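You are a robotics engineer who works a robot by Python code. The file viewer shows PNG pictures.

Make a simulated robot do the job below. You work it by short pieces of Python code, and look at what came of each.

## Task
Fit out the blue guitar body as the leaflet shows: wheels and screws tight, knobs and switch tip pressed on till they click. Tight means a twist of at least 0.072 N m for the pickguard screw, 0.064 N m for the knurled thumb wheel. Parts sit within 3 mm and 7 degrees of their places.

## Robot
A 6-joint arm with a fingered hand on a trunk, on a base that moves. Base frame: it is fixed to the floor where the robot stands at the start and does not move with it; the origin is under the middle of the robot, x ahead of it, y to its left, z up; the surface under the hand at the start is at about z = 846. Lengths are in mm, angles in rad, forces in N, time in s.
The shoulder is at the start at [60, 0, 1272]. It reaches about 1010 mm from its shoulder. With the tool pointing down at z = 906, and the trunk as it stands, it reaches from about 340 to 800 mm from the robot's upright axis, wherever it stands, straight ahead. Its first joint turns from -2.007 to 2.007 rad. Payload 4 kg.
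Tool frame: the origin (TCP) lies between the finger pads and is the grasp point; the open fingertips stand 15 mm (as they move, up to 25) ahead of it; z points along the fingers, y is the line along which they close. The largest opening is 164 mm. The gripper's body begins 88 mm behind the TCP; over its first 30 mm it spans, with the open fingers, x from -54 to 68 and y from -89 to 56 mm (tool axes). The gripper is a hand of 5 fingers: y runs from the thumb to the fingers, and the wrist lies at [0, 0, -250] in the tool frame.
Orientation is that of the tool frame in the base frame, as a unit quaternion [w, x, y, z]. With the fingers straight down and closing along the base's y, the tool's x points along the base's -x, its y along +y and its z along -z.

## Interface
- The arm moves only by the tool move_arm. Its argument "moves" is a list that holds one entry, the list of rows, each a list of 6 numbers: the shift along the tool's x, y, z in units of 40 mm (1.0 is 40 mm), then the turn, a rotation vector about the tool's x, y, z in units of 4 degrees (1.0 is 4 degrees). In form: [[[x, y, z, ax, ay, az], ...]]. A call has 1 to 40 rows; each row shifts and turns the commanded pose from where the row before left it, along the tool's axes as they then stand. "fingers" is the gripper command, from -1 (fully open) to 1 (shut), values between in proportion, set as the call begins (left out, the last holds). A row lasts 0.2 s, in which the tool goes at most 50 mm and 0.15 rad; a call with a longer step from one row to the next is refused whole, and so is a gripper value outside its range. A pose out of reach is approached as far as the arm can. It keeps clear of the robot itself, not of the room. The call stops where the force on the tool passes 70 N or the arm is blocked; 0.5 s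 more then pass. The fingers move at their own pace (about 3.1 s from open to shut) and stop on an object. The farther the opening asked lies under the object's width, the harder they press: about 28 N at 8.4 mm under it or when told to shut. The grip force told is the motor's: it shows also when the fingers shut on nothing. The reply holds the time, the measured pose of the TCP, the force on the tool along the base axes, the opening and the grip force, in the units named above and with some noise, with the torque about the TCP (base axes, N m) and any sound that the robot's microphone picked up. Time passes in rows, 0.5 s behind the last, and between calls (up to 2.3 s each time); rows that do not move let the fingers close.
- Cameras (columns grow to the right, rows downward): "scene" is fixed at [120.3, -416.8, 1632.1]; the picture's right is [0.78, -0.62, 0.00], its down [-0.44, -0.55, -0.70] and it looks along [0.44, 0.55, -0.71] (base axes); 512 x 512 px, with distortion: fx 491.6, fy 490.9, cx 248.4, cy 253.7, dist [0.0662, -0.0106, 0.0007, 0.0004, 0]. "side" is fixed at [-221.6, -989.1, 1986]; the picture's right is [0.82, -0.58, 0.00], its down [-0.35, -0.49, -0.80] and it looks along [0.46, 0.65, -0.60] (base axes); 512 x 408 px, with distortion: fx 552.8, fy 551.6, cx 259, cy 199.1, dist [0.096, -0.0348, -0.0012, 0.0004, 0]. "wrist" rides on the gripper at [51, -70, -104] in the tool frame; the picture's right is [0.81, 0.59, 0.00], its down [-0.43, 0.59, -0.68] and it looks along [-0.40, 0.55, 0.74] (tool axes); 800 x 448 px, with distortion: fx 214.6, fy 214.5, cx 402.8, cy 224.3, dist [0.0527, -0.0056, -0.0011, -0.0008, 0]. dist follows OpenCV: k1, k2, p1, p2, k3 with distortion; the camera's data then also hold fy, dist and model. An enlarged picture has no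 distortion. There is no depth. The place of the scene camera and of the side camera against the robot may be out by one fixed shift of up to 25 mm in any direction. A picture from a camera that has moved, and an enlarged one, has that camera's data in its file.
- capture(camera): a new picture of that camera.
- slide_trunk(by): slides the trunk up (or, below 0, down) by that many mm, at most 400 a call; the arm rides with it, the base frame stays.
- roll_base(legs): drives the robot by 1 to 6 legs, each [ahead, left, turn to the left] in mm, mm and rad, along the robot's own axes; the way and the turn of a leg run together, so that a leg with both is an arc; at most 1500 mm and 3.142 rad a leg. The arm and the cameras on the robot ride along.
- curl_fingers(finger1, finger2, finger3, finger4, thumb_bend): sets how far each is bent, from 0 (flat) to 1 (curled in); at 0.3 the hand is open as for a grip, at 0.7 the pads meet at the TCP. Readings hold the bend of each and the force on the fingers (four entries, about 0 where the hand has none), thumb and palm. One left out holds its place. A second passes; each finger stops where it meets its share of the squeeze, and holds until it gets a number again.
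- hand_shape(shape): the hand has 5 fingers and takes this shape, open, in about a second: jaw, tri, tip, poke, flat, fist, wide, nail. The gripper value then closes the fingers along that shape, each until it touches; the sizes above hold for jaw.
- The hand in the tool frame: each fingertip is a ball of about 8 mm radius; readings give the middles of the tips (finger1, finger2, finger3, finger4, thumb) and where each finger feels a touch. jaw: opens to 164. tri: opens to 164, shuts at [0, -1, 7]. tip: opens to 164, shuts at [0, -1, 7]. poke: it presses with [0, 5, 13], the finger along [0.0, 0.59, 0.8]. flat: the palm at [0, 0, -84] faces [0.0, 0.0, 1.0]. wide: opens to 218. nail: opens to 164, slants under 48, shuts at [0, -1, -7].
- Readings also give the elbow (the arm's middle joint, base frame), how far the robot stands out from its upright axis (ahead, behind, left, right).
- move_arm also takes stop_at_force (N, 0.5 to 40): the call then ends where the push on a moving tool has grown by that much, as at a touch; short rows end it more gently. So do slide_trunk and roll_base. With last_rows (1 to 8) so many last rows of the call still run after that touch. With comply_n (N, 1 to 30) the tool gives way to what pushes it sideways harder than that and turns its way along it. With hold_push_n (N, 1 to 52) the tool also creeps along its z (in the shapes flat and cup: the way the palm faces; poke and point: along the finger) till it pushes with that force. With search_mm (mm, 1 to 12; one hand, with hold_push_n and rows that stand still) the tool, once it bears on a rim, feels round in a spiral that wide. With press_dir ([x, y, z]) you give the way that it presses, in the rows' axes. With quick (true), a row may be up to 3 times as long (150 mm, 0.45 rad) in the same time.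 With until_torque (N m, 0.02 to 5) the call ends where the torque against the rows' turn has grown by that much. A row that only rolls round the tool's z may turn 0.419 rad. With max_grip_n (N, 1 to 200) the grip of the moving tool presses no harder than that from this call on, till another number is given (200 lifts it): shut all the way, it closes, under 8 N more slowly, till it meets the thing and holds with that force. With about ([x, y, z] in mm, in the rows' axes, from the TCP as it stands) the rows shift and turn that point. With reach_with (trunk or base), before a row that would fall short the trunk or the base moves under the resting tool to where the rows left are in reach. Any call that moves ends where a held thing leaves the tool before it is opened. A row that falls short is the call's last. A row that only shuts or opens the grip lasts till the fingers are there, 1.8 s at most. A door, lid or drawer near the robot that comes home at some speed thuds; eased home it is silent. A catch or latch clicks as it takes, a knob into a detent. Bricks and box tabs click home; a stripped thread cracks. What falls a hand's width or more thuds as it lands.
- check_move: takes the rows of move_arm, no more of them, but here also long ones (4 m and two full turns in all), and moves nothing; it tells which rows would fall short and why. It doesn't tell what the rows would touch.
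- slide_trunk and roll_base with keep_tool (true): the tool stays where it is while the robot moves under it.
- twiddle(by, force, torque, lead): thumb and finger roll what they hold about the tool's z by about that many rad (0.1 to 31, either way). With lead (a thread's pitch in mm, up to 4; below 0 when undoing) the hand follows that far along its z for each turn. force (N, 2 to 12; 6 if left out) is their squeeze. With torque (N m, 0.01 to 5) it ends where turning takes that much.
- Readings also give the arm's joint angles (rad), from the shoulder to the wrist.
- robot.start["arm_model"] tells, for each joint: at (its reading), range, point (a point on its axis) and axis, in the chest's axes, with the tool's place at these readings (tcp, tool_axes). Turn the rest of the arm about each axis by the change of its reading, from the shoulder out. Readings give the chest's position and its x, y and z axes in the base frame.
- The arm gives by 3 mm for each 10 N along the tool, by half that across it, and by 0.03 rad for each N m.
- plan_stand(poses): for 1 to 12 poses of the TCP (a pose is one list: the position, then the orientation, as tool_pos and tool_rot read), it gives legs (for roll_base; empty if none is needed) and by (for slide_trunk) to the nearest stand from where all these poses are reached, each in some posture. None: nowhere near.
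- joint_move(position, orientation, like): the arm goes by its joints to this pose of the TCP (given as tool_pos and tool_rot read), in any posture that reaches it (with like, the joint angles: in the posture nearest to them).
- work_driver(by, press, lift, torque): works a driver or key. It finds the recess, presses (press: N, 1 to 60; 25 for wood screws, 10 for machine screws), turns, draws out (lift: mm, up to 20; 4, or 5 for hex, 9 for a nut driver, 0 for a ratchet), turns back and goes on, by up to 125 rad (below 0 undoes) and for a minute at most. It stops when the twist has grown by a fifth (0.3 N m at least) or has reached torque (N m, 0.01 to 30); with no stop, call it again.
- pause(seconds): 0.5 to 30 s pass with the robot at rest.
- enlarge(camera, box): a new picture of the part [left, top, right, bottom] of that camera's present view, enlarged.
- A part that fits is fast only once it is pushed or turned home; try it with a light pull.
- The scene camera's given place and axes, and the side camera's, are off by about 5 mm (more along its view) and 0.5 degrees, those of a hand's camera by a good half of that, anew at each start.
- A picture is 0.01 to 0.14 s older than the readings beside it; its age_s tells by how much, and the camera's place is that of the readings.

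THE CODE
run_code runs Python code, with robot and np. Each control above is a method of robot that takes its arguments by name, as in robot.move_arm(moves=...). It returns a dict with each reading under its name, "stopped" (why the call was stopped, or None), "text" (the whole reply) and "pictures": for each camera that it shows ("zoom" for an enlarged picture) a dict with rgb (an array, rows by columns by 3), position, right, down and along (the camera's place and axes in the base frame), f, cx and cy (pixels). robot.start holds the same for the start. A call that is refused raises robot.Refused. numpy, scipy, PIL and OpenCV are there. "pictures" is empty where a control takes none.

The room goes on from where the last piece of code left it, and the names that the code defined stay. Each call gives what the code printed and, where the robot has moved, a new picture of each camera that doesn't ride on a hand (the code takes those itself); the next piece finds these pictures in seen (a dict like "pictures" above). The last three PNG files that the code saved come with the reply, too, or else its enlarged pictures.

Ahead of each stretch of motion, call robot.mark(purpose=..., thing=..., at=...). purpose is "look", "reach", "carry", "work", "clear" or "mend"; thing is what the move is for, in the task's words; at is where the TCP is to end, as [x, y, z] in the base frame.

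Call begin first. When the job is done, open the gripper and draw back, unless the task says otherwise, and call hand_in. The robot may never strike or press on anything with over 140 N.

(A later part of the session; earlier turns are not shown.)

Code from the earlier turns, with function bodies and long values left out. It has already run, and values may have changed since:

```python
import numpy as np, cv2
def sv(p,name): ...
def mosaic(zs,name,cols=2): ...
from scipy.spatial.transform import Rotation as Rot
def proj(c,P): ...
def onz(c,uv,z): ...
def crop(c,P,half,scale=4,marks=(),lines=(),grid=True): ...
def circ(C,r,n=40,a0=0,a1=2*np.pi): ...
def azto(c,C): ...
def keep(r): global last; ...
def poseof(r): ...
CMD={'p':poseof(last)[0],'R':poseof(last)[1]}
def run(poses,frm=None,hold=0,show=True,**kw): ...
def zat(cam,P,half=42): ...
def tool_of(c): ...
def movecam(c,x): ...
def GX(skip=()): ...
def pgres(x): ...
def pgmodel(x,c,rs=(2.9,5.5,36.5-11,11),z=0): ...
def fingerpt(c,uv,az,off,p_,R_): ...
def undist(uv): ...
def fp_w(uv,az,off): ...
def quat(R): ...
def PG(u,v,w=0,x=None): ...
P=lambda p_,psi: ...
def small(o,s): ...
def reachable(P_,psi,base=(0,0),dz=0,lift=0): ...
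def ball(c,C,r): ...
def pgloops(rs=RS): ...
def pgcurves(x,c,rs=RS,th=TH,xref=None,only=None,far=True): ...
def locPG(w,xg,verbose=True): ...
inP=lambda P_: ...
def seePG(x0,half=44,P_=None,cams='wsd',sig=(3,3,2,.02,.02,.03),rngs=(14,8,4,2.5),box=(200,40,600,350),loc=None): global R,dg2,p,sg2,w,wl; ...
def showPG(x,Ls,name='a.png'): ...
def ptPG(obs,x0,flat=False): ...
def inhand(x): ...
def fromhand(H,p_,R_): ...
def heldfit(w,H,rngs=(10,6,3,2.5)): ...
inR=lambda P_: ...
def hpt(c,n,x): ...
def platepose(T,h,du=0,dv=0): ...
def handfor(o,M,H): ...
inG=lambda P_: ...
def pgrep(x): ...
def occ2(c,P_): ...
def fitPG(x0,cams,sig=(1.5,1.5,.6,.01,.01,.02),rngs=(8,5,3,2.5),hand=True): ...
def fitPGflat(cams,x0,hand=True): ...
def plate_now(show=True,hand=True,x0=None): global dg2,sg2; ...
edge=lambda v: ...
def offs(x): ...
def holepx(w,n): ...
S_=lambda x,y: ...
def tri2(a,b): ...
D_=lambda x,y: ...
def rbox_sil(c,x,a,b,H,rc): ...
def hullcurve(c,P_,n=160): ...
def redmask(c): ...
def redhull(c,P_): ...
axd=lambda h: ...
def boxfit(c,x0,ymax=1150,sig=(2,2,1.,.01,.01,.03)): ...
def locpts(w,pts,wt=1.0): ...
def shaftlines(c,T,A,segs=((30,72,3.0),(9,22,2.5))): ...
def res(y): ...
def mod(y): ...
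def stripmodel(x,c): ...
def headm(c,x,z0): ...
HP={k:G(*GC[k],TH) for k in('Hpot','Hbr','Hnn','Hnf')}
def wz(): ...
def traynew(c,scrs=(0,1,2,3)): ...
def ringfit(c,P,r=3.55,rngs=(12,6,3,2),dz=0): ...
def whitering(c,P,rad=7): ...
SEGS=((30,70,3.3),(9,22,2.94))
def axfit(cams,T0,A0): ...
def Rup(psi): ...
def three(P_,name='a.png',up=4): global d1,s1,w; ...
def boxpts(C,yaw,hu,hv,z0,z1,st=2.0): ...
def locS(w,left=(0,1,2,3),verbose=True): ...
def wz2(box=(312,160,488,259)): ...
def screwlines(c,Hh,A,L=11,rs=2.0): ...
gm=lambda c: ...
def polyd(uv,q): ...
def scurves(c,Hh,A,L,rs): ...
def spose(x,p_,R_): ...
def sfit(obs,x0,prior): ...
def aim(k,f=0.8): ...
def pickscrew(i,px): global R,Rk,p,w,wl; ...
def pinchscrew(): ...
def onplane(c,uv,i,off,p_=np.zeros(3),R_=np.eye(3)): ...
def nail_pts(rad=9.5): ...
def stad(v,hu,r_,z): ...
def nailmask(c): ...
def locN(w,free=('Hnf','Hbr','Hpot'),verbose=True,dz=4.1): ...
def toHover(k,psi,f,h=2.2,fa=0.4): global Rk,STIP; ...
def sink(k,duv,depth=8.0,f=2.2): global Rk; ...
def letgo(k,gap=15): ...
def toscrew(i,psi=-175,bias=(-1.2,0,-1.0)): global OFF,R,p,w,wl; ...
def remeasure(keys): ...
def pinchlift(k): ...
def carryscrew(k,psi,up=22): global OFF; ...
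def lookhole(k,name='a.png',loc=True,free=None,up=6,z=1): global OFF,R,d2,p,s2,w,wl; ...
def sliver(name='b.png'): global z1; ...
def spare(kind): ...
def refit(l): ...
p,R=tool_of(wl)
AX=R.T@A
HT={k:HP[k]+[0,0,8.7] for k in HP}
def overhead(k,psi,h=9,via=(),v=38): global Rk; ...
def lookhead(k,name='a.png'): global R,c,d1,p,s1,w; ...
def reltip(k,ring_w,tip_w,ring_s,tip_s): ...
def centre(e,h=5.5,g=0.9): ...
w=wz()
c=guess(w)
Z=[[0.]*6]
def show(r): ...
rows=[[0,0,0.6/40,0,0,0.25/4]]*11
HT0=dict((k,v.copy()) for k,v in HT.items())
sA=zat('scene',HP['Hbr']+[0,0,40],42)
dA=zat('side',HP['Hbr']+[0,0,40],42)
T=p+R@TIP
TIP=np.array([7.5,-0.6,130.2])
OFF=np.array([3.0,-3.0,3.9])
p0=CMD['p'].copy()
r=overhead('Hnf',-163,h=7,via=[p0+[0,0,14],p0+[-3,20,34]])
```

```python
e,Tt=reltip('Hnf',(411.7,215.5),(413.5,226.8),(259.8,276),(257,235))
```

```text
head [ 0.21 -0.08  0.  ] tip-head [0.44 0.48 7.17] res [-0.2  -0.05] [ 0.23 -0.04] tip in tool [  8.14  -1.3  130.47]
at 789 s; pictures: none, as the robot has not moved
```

```python
robot.mark(purpose='work',thing='pickguard screw',at=(poseof(last)[0]+[0,0,-14]).tolist())
r=keep(robot.work_driver(by=60,press=20,lift=5,torque=0.12)); print(r['text'])
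CMD['p']=poseof(last)[0]+OFF; CMD['R']=poseof(last)[1]
HT['Hnf']=HP['Hnf']+[0,0,4.1]
lookhead('Hnf')
```

```text
t: 812.4
tool_pos: [652.8, 385.3, 1024.8]
tool_rot: [0.003, 0.988, 0.151, -0.03]
wrist_force: [0.1, -0.2, -3.4]
wrist_torque: [-0.01, 0.03, 0.02]
finger_gap: 42.9
finger_force: 28.1
shape: jaw
bend: [0.59, 0.59, 0.65, 0.66, 0.6]
finger forces: [24.0, 27.8, 24.5, 21.9, 18.5, 9.2]
fingertips: [[29.7, -9.0, 5.2], [15.6, 26.2, 6.0], [-15.5, 13.8, 4.5], [-15.1, -15.0, 2.7], [-0.1, -24.5, 2.9]]
touch: [[25.9, -6.3, 5.1], [12.7, 22.8, 6.0], [-11.1, 11.0, 4.7], [-13.0, -11.2, 3.2], [1.6, -19.5, 2.7]]
joint angles: [-0.529, 0.803, 0.0, 1.415, 0.021, 0.979, 1.785]
elbow: [365.5, 212.0, 1487.7]
trunk travel left (down, up): [-800.0, 190.0]
robot x, y, heading: [62.0, 68.4, -0.0]
stands out: [664.0, 346.0, 427.0, 308.0]
chest position: [64.8, 73.6, 1270.9]
chest axes: [[1.0, 0.0015, -0.002], [-0.0015, 1.0, -0.0022], [0.002, 0.0022, 1.0]]
turned: 0.0
stopped: it turns freely and follows no thread
tip by reading [15.81  0.68 -2.28]
at 812 s; pictures: scene, side, a.png
```

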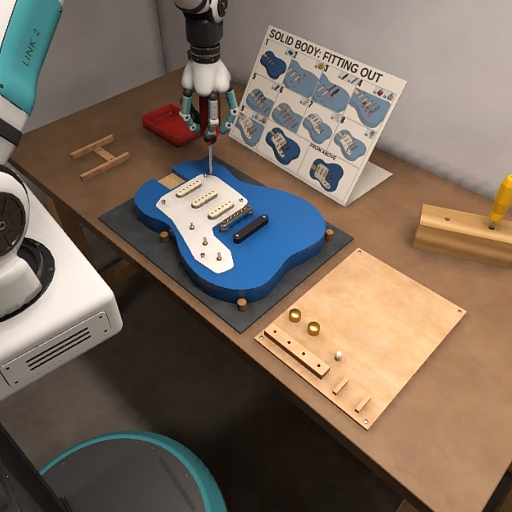

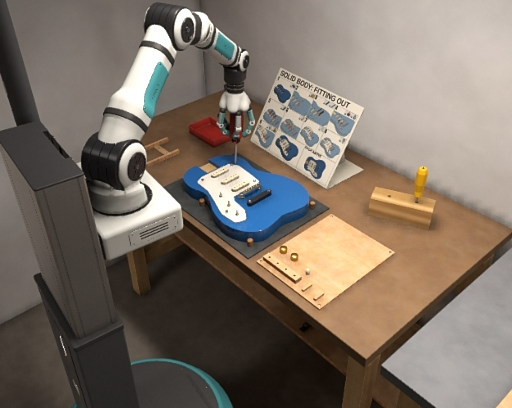

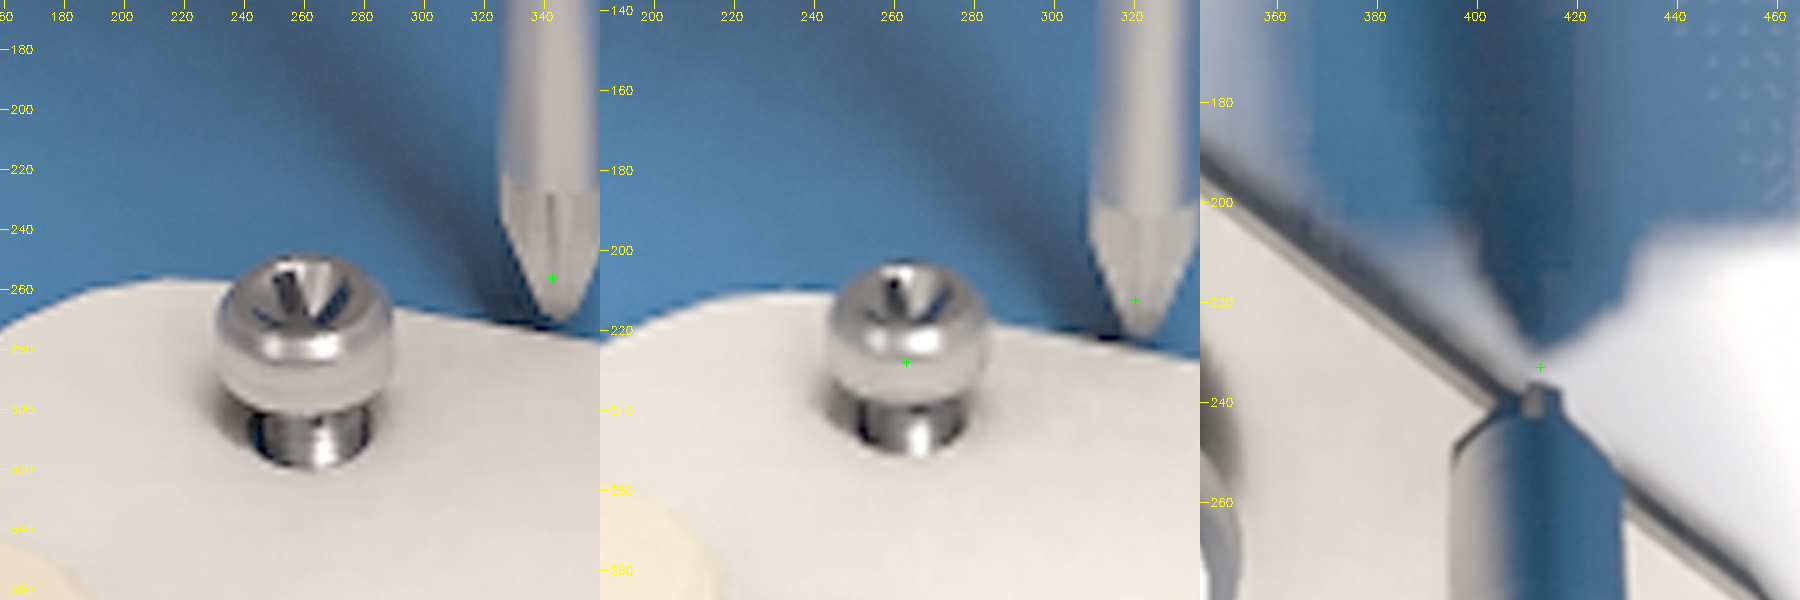

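```python
HT['Hnf']=HT0['Hnf'].copy()
p,R=tool_of(c); T0=p+R@TIP
s1=zat('scene',T0+[0,0,4],14); d1=zat('side',T0+[0,0,4],14)
sA=zat('scene',T0+[0,0,45],42); dA=zat('side',T0+[0,0,45],42)
wf=wz2([250,60,560,234]) if 'wz2' in globals() else None
print(SEGS,T0,R[:,2])
mosaic([crop(gm(s1),T0,130,3),crop(gm(d1),T0,130,3),crop(gm(sA),T0+[0,0,45],130,3,lines=[np.array([T0,T0+R@AX*90])]),crop(gm(dA),T0+[0,0,45],130,3,lines=[np.array([T0,T0+R@AX*90])])],'a.png',2)
sv(gm(w)['rgb'],'b.png')
```

```text
((30, 70, 3.3), (9, 22, 2.94)) [654.01 383.8  898.09] [-0.06 -0.01 -1.  ]
at 812 s; pictures: a.png, b.png
```

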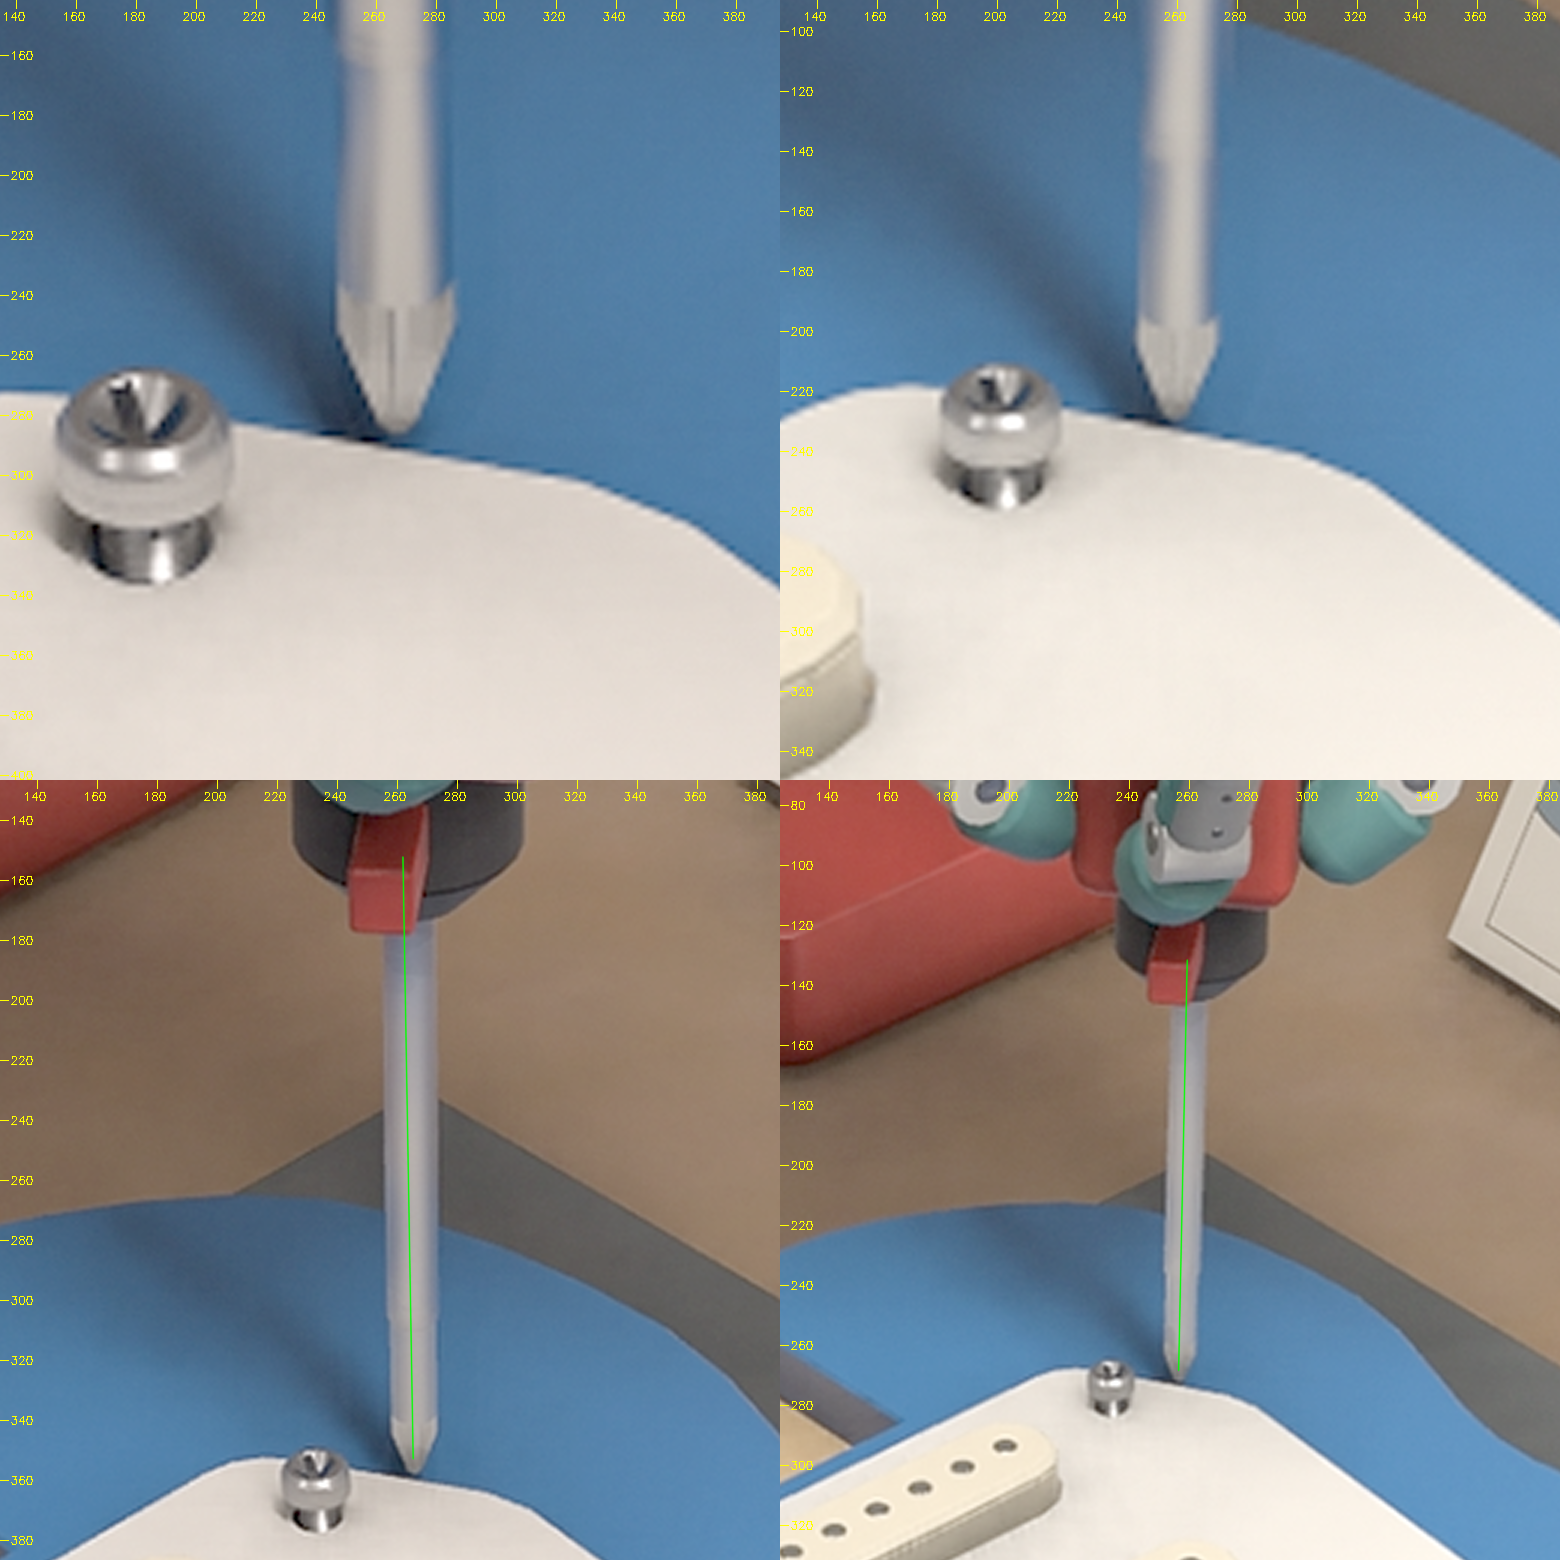

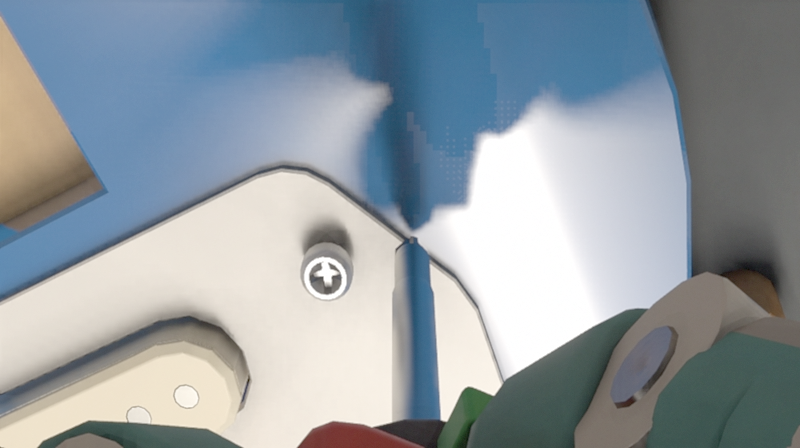

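```python
e,Tt=reltip('Hnf',(327,275),(413,238.8),(181.5,276.5),(267,283))
mosaic([crop(gm(c),(327,272),40,8),crop(gm(c),(413,245),40,8)],'a.png',2)
Hs=onz(s1,(181.5,276.5),HT['Hnf'][2]); cw=movecam(c,np.r_[Hs-onz(c,(327,275),Hs[2]),0,0,0]); pp,RR=tool_of(cw)
Tw=Hs+e
T1,A1=axfit([sA,dA,cw],Tw,RR@AX); print(T1-Tw,A1,'AX in tool',RR.T@A1,'OFF',pp-poseof(last)[0])
```

```text
head [ 0.22 -0.02  0.  ] tip-head [14.72 -1.16 -7.43] res [-0.17 -0.05] [ 0.2  -0.02] tip in tool [  6.85   0.38 130.78]
edgefit n 288 med|r| 0.20 inl 1.00
[-0.27  0.13  0.  ] [0.07 0.   1.  ] AX in tool [ 0.    0.01 -1.  ] OFF [ 1.54 -3.19  3.7 ]
at 812 s; pictures: a.png
```

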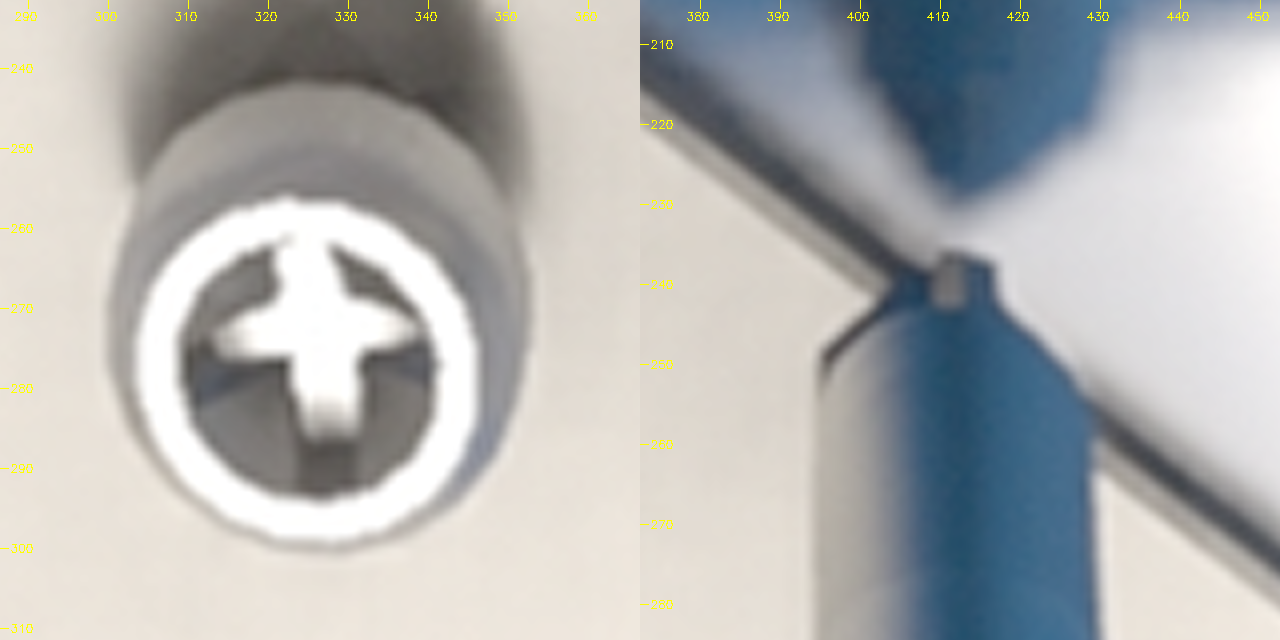

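```python
e,Tt=reltip('Hnf',(325,278),(413,238.8),(181.5,276.5),(267,283))
cw=movecam(c,np.r_[Hs-onz(c,(325,278),Hs[2]),0,0,0]); pp,RR=tool_of(cw); T1,A1=axfit([sA,dA,cw],Hs+e,RR@AX)
AX=RR.T@A1; TIP=Tt.copy(); print(np.round(AX,4).tolist(),TIP,pp-poseof(last)[0])
OFF=np.array([2.3,-3.2,3.8]); CMD['p']=poseof(last)[0]+OFF; CMD['R']=poseof(last)[1]
Rk=Rup(-163); R0=CMD['R']; Tn=CMD['p']+R0@TIP; Hh=HT['Hnf']+[0.2,0,0]
robot.mark(purpose='mend',thing='pickguard screw',at=(Hh+[0,0,4]-Rk@TIP-OFF).tolist())
from scipy.spatial.transform import Slerp
sl=Slerp([0,1],Rot.from_matrix([R0,Rk]))
tips=[Tn+[0,0,4],Tn+[0,0,11],np.r_[Tn[:2]*0.75+Hh[:2]*0.25,Hh[2]+8],np.r_[Tn[:2]*0.35+Hh[:2]*0.65,Hh[2]+9],np.r_[Tn[:2]*0.08+Hh[:2]*0.92,Hh[2]+7],Hh+[0,0,4.5]]
fr=[0,0.1,0.35,0.7,0.93,1]
r=run([(t-sl(f).as_matrix()@TIP,sl(f).as_matrix()) for t,f in zip(tips,fr)],hold=1)
lookhead('Hnf')
```

```text
head [ 0.22 -0.02  0.  ] tip-head [15.08 -0.83 -7.77] res [-0.83 -0.23] [ 0.96 -0.11] tip in tool [  6.7    0.38 131.13]
edgefit n 288 med|r| 0.21 inl 0.99
[0.0051, 0.0078, -1.0] [  6.7    0.38 131.13] [ 2.05 -2.81  3.7 ]
t 814.0 pos [ 626.3  385.5 1035.3] psi -163.0 z-axis [0.012, -0.01, -1.0] F [0.4, -0.3, -3.0] T [0.03, 0.02, 0.01] gap 42.9 grip 28.3 stopped: None
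tip by reading [-0.94 -0.31  3.58]
at 814 s; pictures: scene, side, a.png
```

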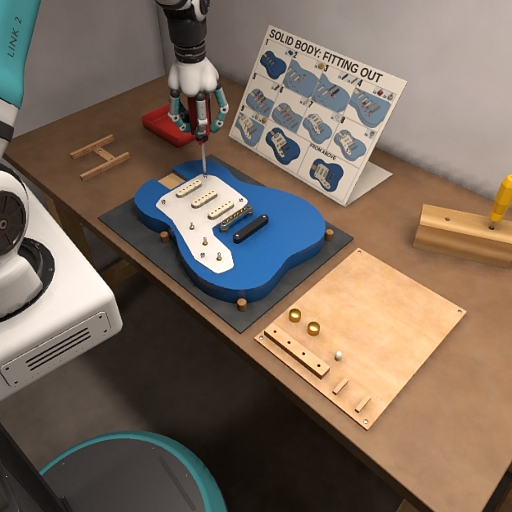

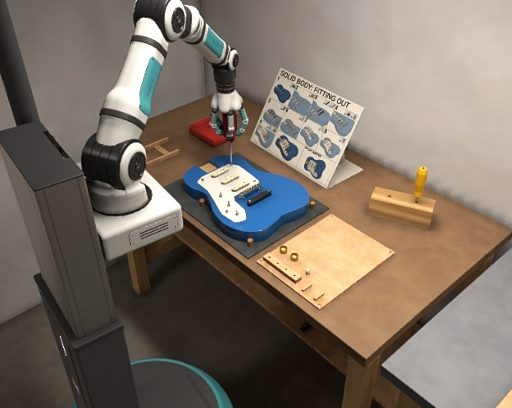

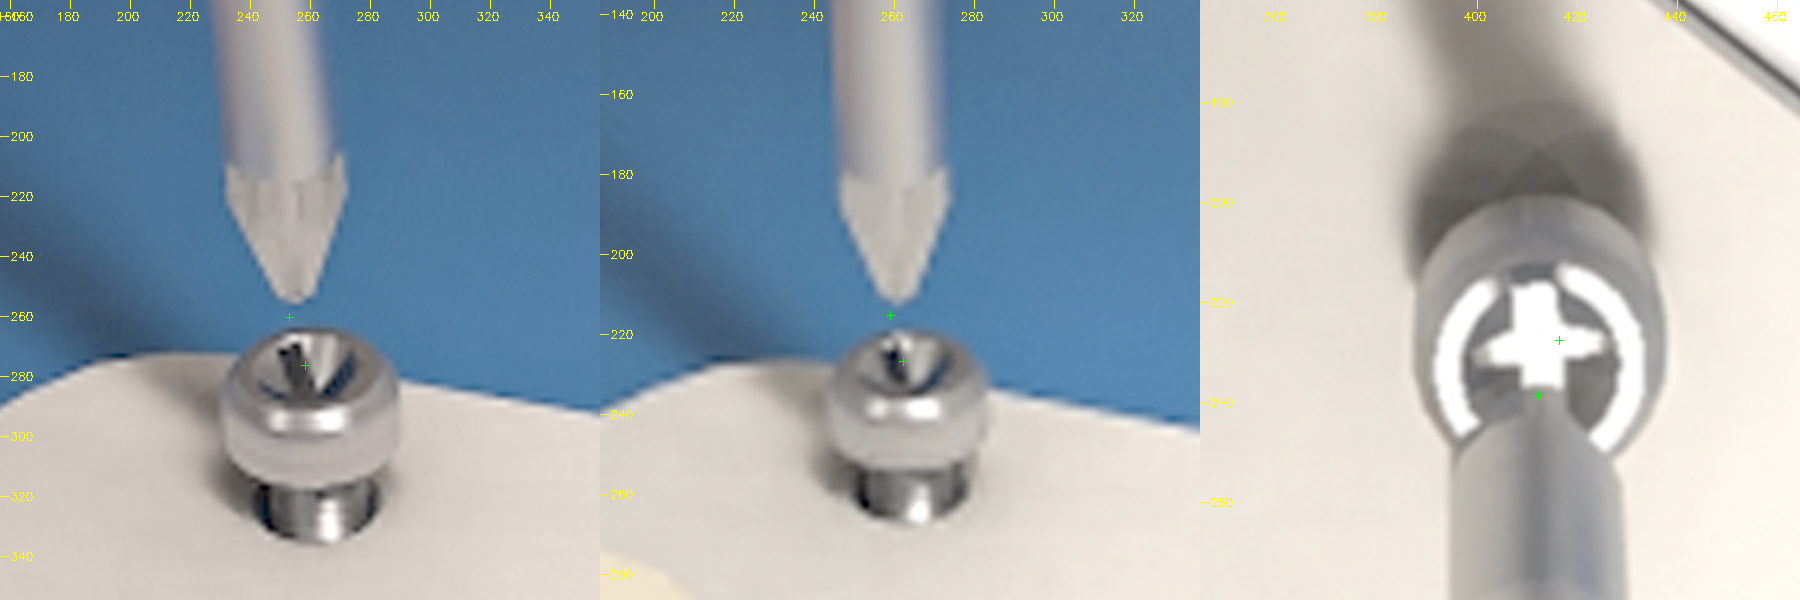

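```python
e,Tt=reltip('Hnf',(412.5,232.5),(413.3,239),(259.8,276.3),(255,253))
```

```text
head [ 0.17 -0.15  0.  ] tip-head [0.   0.42 4.15] res [-1.23 -0.26] [ 1.41 -0.24] tip in tool [  6.79   0.23 130.56]
at 814 s; pictures: none, as the robot has not moved
```

```python
def seatbit(e,g=0.8):
    robot.mark(purpose='work',thing='pickguard screw',at=(poseof(last)[0]+[0,0,-e[2]-8]).tolist())
    p0=CMD['p']; R0=CMD['R']; d=np.r_[-e[:2]*g,0]
    ps=[(p0+d*0.6+[0,0,-(e[2]-0.5)*0.5],R0),(p0+d+[0,0,-(e[2]-0.5)],R0)]+[(p0+d+[0,0,-(e[2]-0.5)-0.7*i],R0) for i in range(1,8)]
    r=run(ps,stop_at_force=2.5)
    if r['stopped']: CMD['p']=CMD['p']+OFF; CMD['R']=R0
    return r
r=seatbit(e); lookhead('Hnf')
```

```text
t 816.3 pos [ 627.3  386.3 1029.5] psi -163.0 z-axis [0.012, -0.01, -1.0] F [0.0, 0.6, -2.3] T [0.05, -0.05, -0.02] gap 42.9 grip 27.8 stopped: stopped in row 9: the force on the tool changed by as much as was asked; the commanded pose now lies on the row's line, as far along as the tool got
tip by reading [-0.81  0.23 -2.81]
at 816 s; pictures: scene, side, a.png
```

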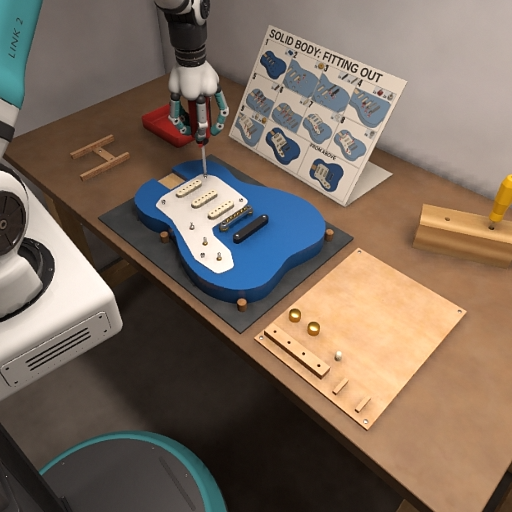

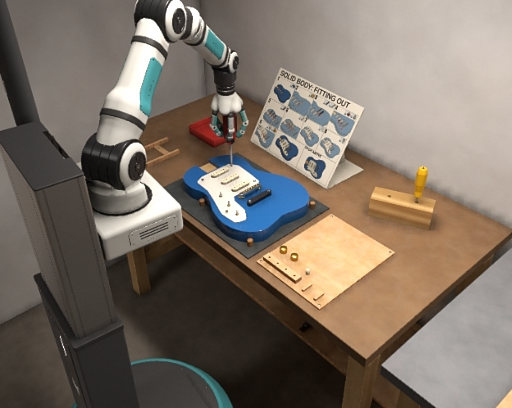

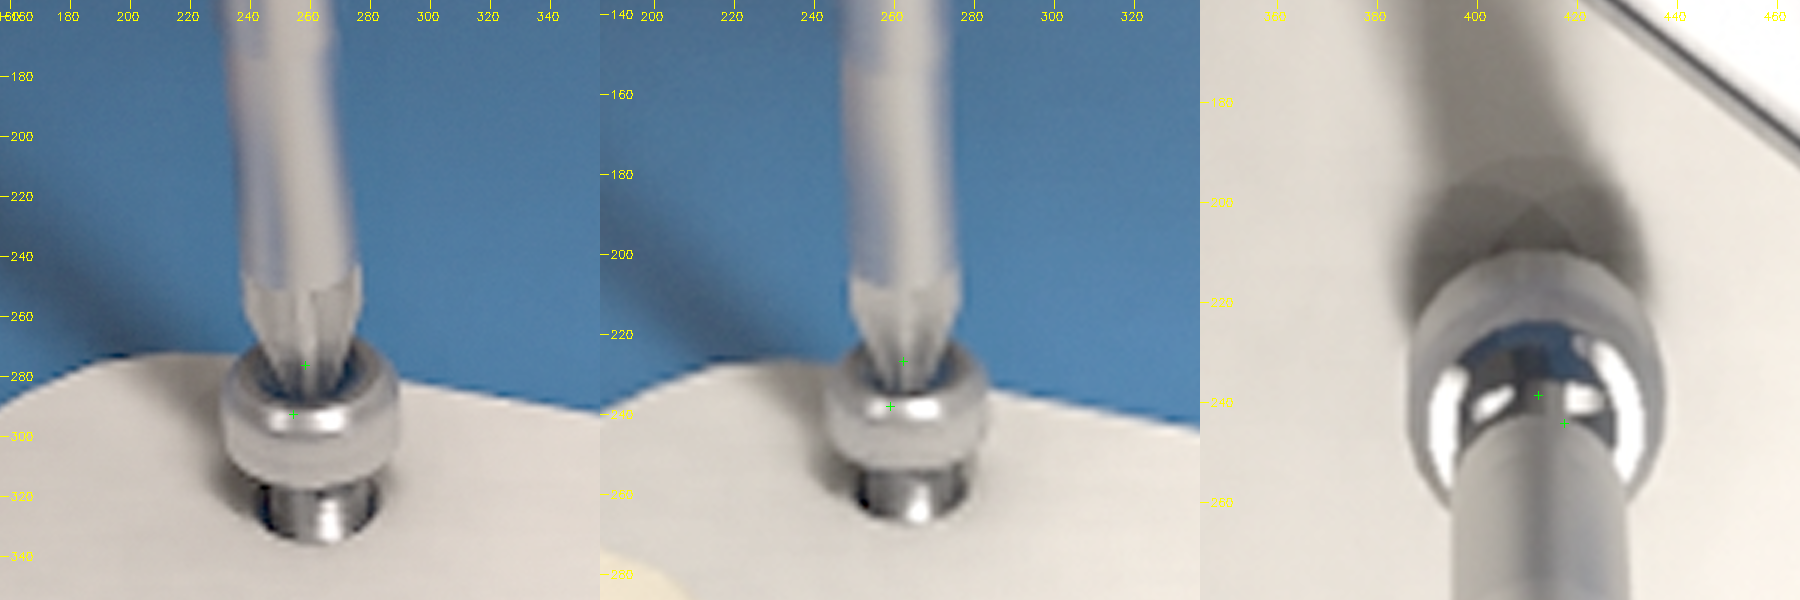

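```python
def drive(n=20,F=16,Tq=0.11):
    r=keep(robot.move_arm(moves=[[[0,0,0,0,0,0.2/4]]*n],hold_push_n=F,until_torque=Tq,about=TIP.tolist())); show(r)
    if not r['stopped'] or r['wrist_force'][2]>2:
        f=max(r['wrist_force'][2]+3.2,0) if r['stopped'] else F
        r=keep(robot.move_arm(moves=[[[0,0,-(f-2)*0.3/40,0,0,0]]+Z])); show(r)
    CMD['p']=poseof(last)[0]+OFF; CMD['R']=poseof(last)[1]
    return r
r=drive(); lookhead('Hnf')
```

```text
820.3 [627.8, 387.7, 1024.7] F [-0.2, -0.4, -0.1] T [-0.1, 0.03, 0.05] mf None gap 43.4 | stopped in row 18: the torque grew by the amount asked; the commanded pose is now the meas []
tip by reading [-0.66  0.67 -7.6 ]
at 820 s; pictures: scene, side, a.png
```

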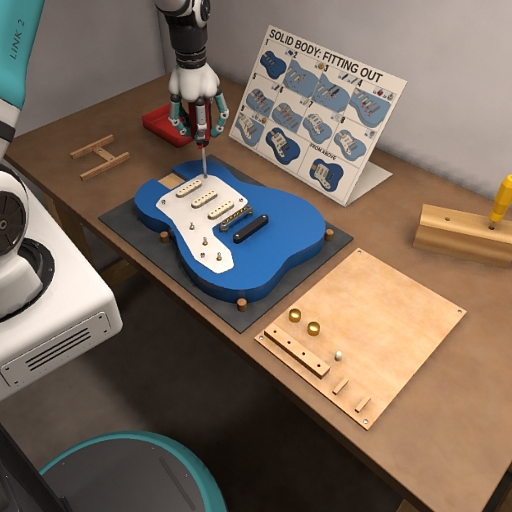

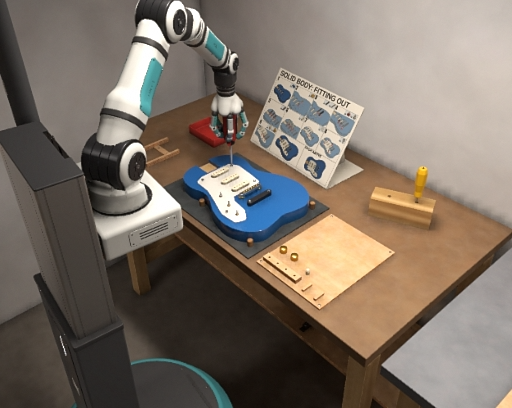

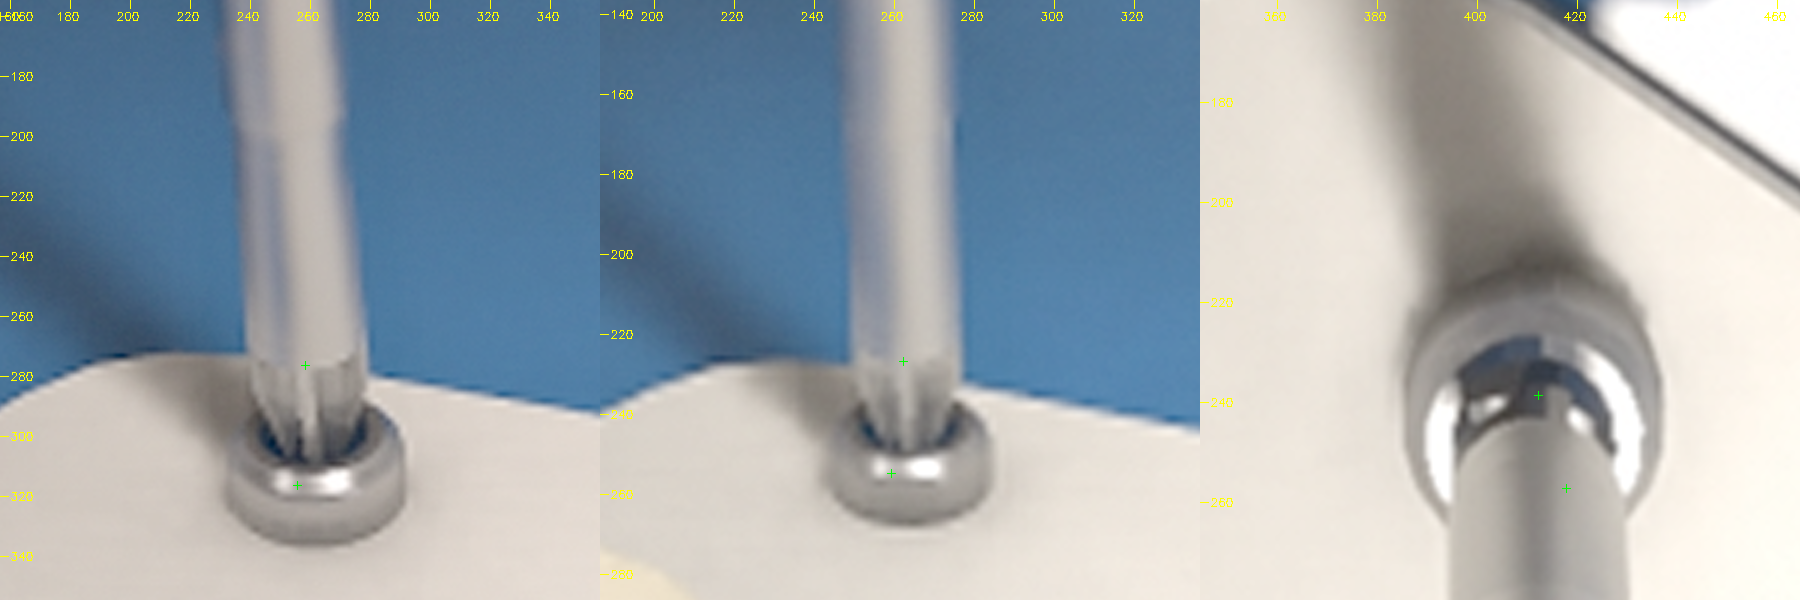

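```python
def headview(ks=('Hbr','Hnf','Hnn','Hpot'),hs=None,name='a.png'):
    ims=[];im2=[]
    for k in ks:
        P=HP[k]; z=zat('scene',P+[0,0,3],10); a=azto(z,P)
        ims.append(crop(gm(z),P+[0,0,3],55,6,lines=[circ(P,4.2,20,a-1.2,a+1.2),circ(P,2.96,20,a-.6,a+.6)]))
        im2.append(crop(gm(z),P+[0,0,3],55,6))
        print(k,'px/mm up',proj(z,P+[0,0,1])-proj(z,P),'px/mm side',np.linalg.norm(proj(z,P+np.array([-np.sin(a),np.cos(a),0]))-proj(z,P)),'front',proj(z,P+4.2*np.array([np.cos(a),np.sin(a),0])))
    mosaic(ims+im2,name,len(ks))
headview(('Hbr','Hnf','Hnn'))
```

```text
Hbr px/mm up [-0.1  -5.35] px/mm side 6.884728342224753 front [255.63 286.4 ]
Hnf px/mm up [-0.43 -5.29] px/mm side 6.541858720096667 front [263.42 292.34]
Hnn px/mm up [-0.88 -5.35] px/mm side 7.00067689958682 front [267.49 295.21]
at 820 s; pictures: a.png
```

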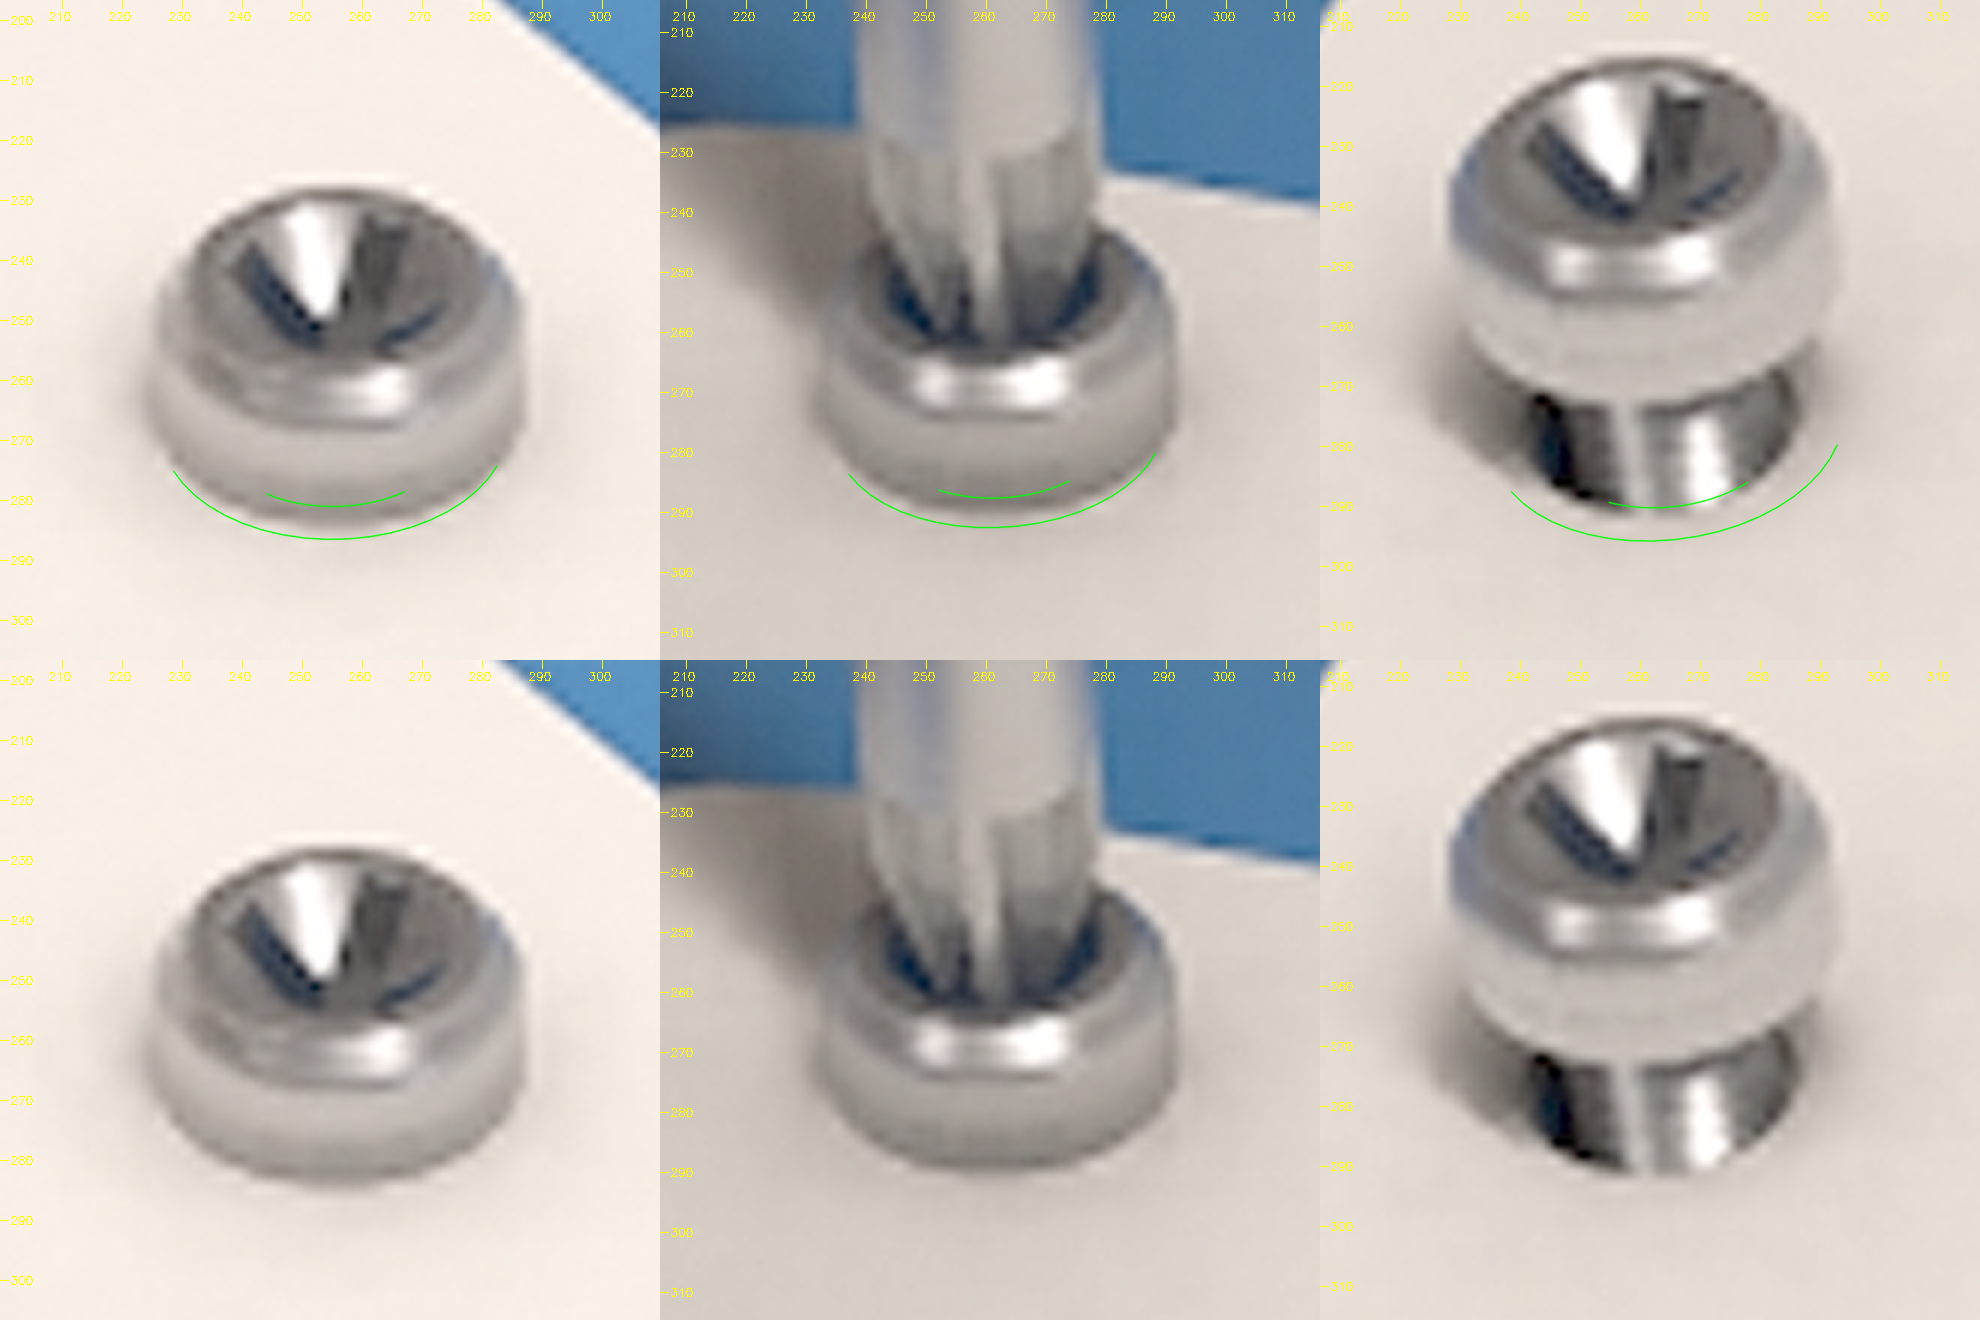

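```python
OFF=np.array([2.6,-3.0,3.9]); TIP=np.array([6.8,0.25,130.6]); CMD['p']=poseof(last)[0]+OFF
p0=CMD['p'].copy()
r=overhead('Hnn',-163,h=4.5,via=[p0+[0,0,14],p0+[-18,-2,36]])
lookhead('Hnn')
```

```text
t 822.6 pos [ 497.3  363.5 1033.6] psi -163.2 z-axis [0.008, -0.001, -1.0] F [-0.3, -0.3, -3.2] T [0.04, 0.05, -0.01] gap 43.4 grip 28.2 stopped: None
tip by reading [-1.25 -0.34  1.94]
at 823 s; pictures: scene, side, a.png
```

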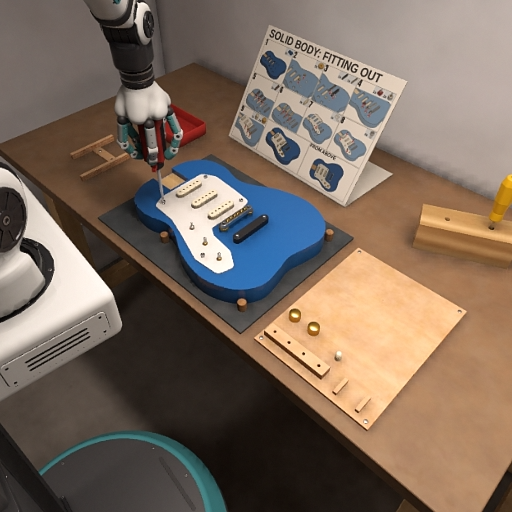

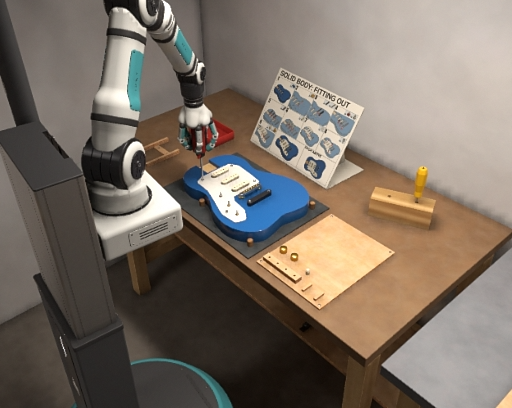

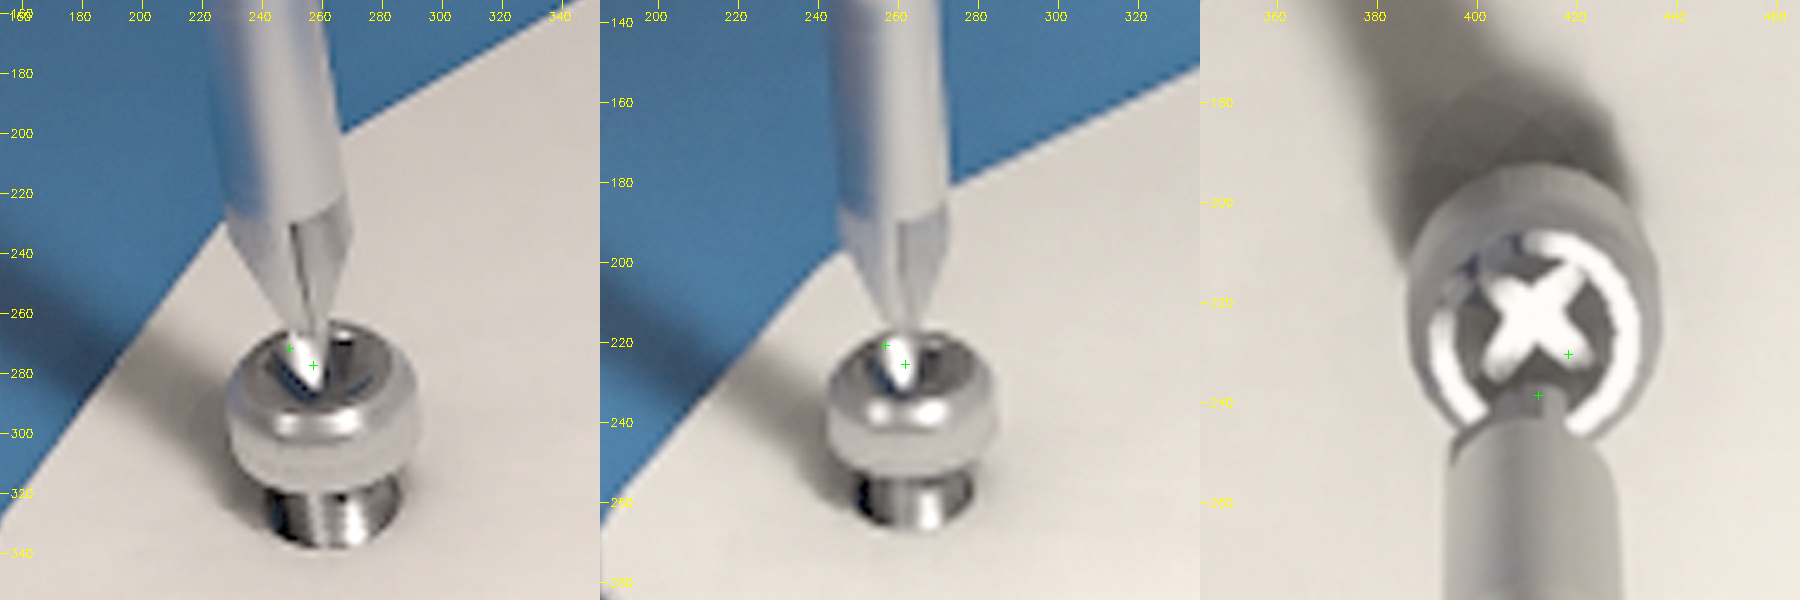

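```python
e,Tt=reltip('Hnn',(411.6,226.5),(412.3,238.8),(259.3,277),(256,264.5))
```

```text
head [ 0.33 -0.13  0.  ] tip-head [-0.41 -0.88  3.14] res [-1.13 -0.12] [ 1.36 -0.27] tip in tool [  6.9   -0.19 129.41]
at 823 s; pictures: none, as the robot has not moved
```

```python
r=seatbit(e); lookhead('Hnn')
```

```text
t 825.0 pos [ 497.7  365.7 1028.7] psi -163.2 z-axis [0.008, -0.001, -1.0] F [-1.6, 0.0, -2.2] T [0.05, 0.09, 0.01] gap 42.9 grip 28.0 stopped: stopped in row 9: the force on the tool changed by as much as was asked; the commanded pose now lies on the row's line, as far along as the tool got
tip by reading [-0.41  0.42 -2.68]
at 825 s; pictures: scene, side, a.png
```

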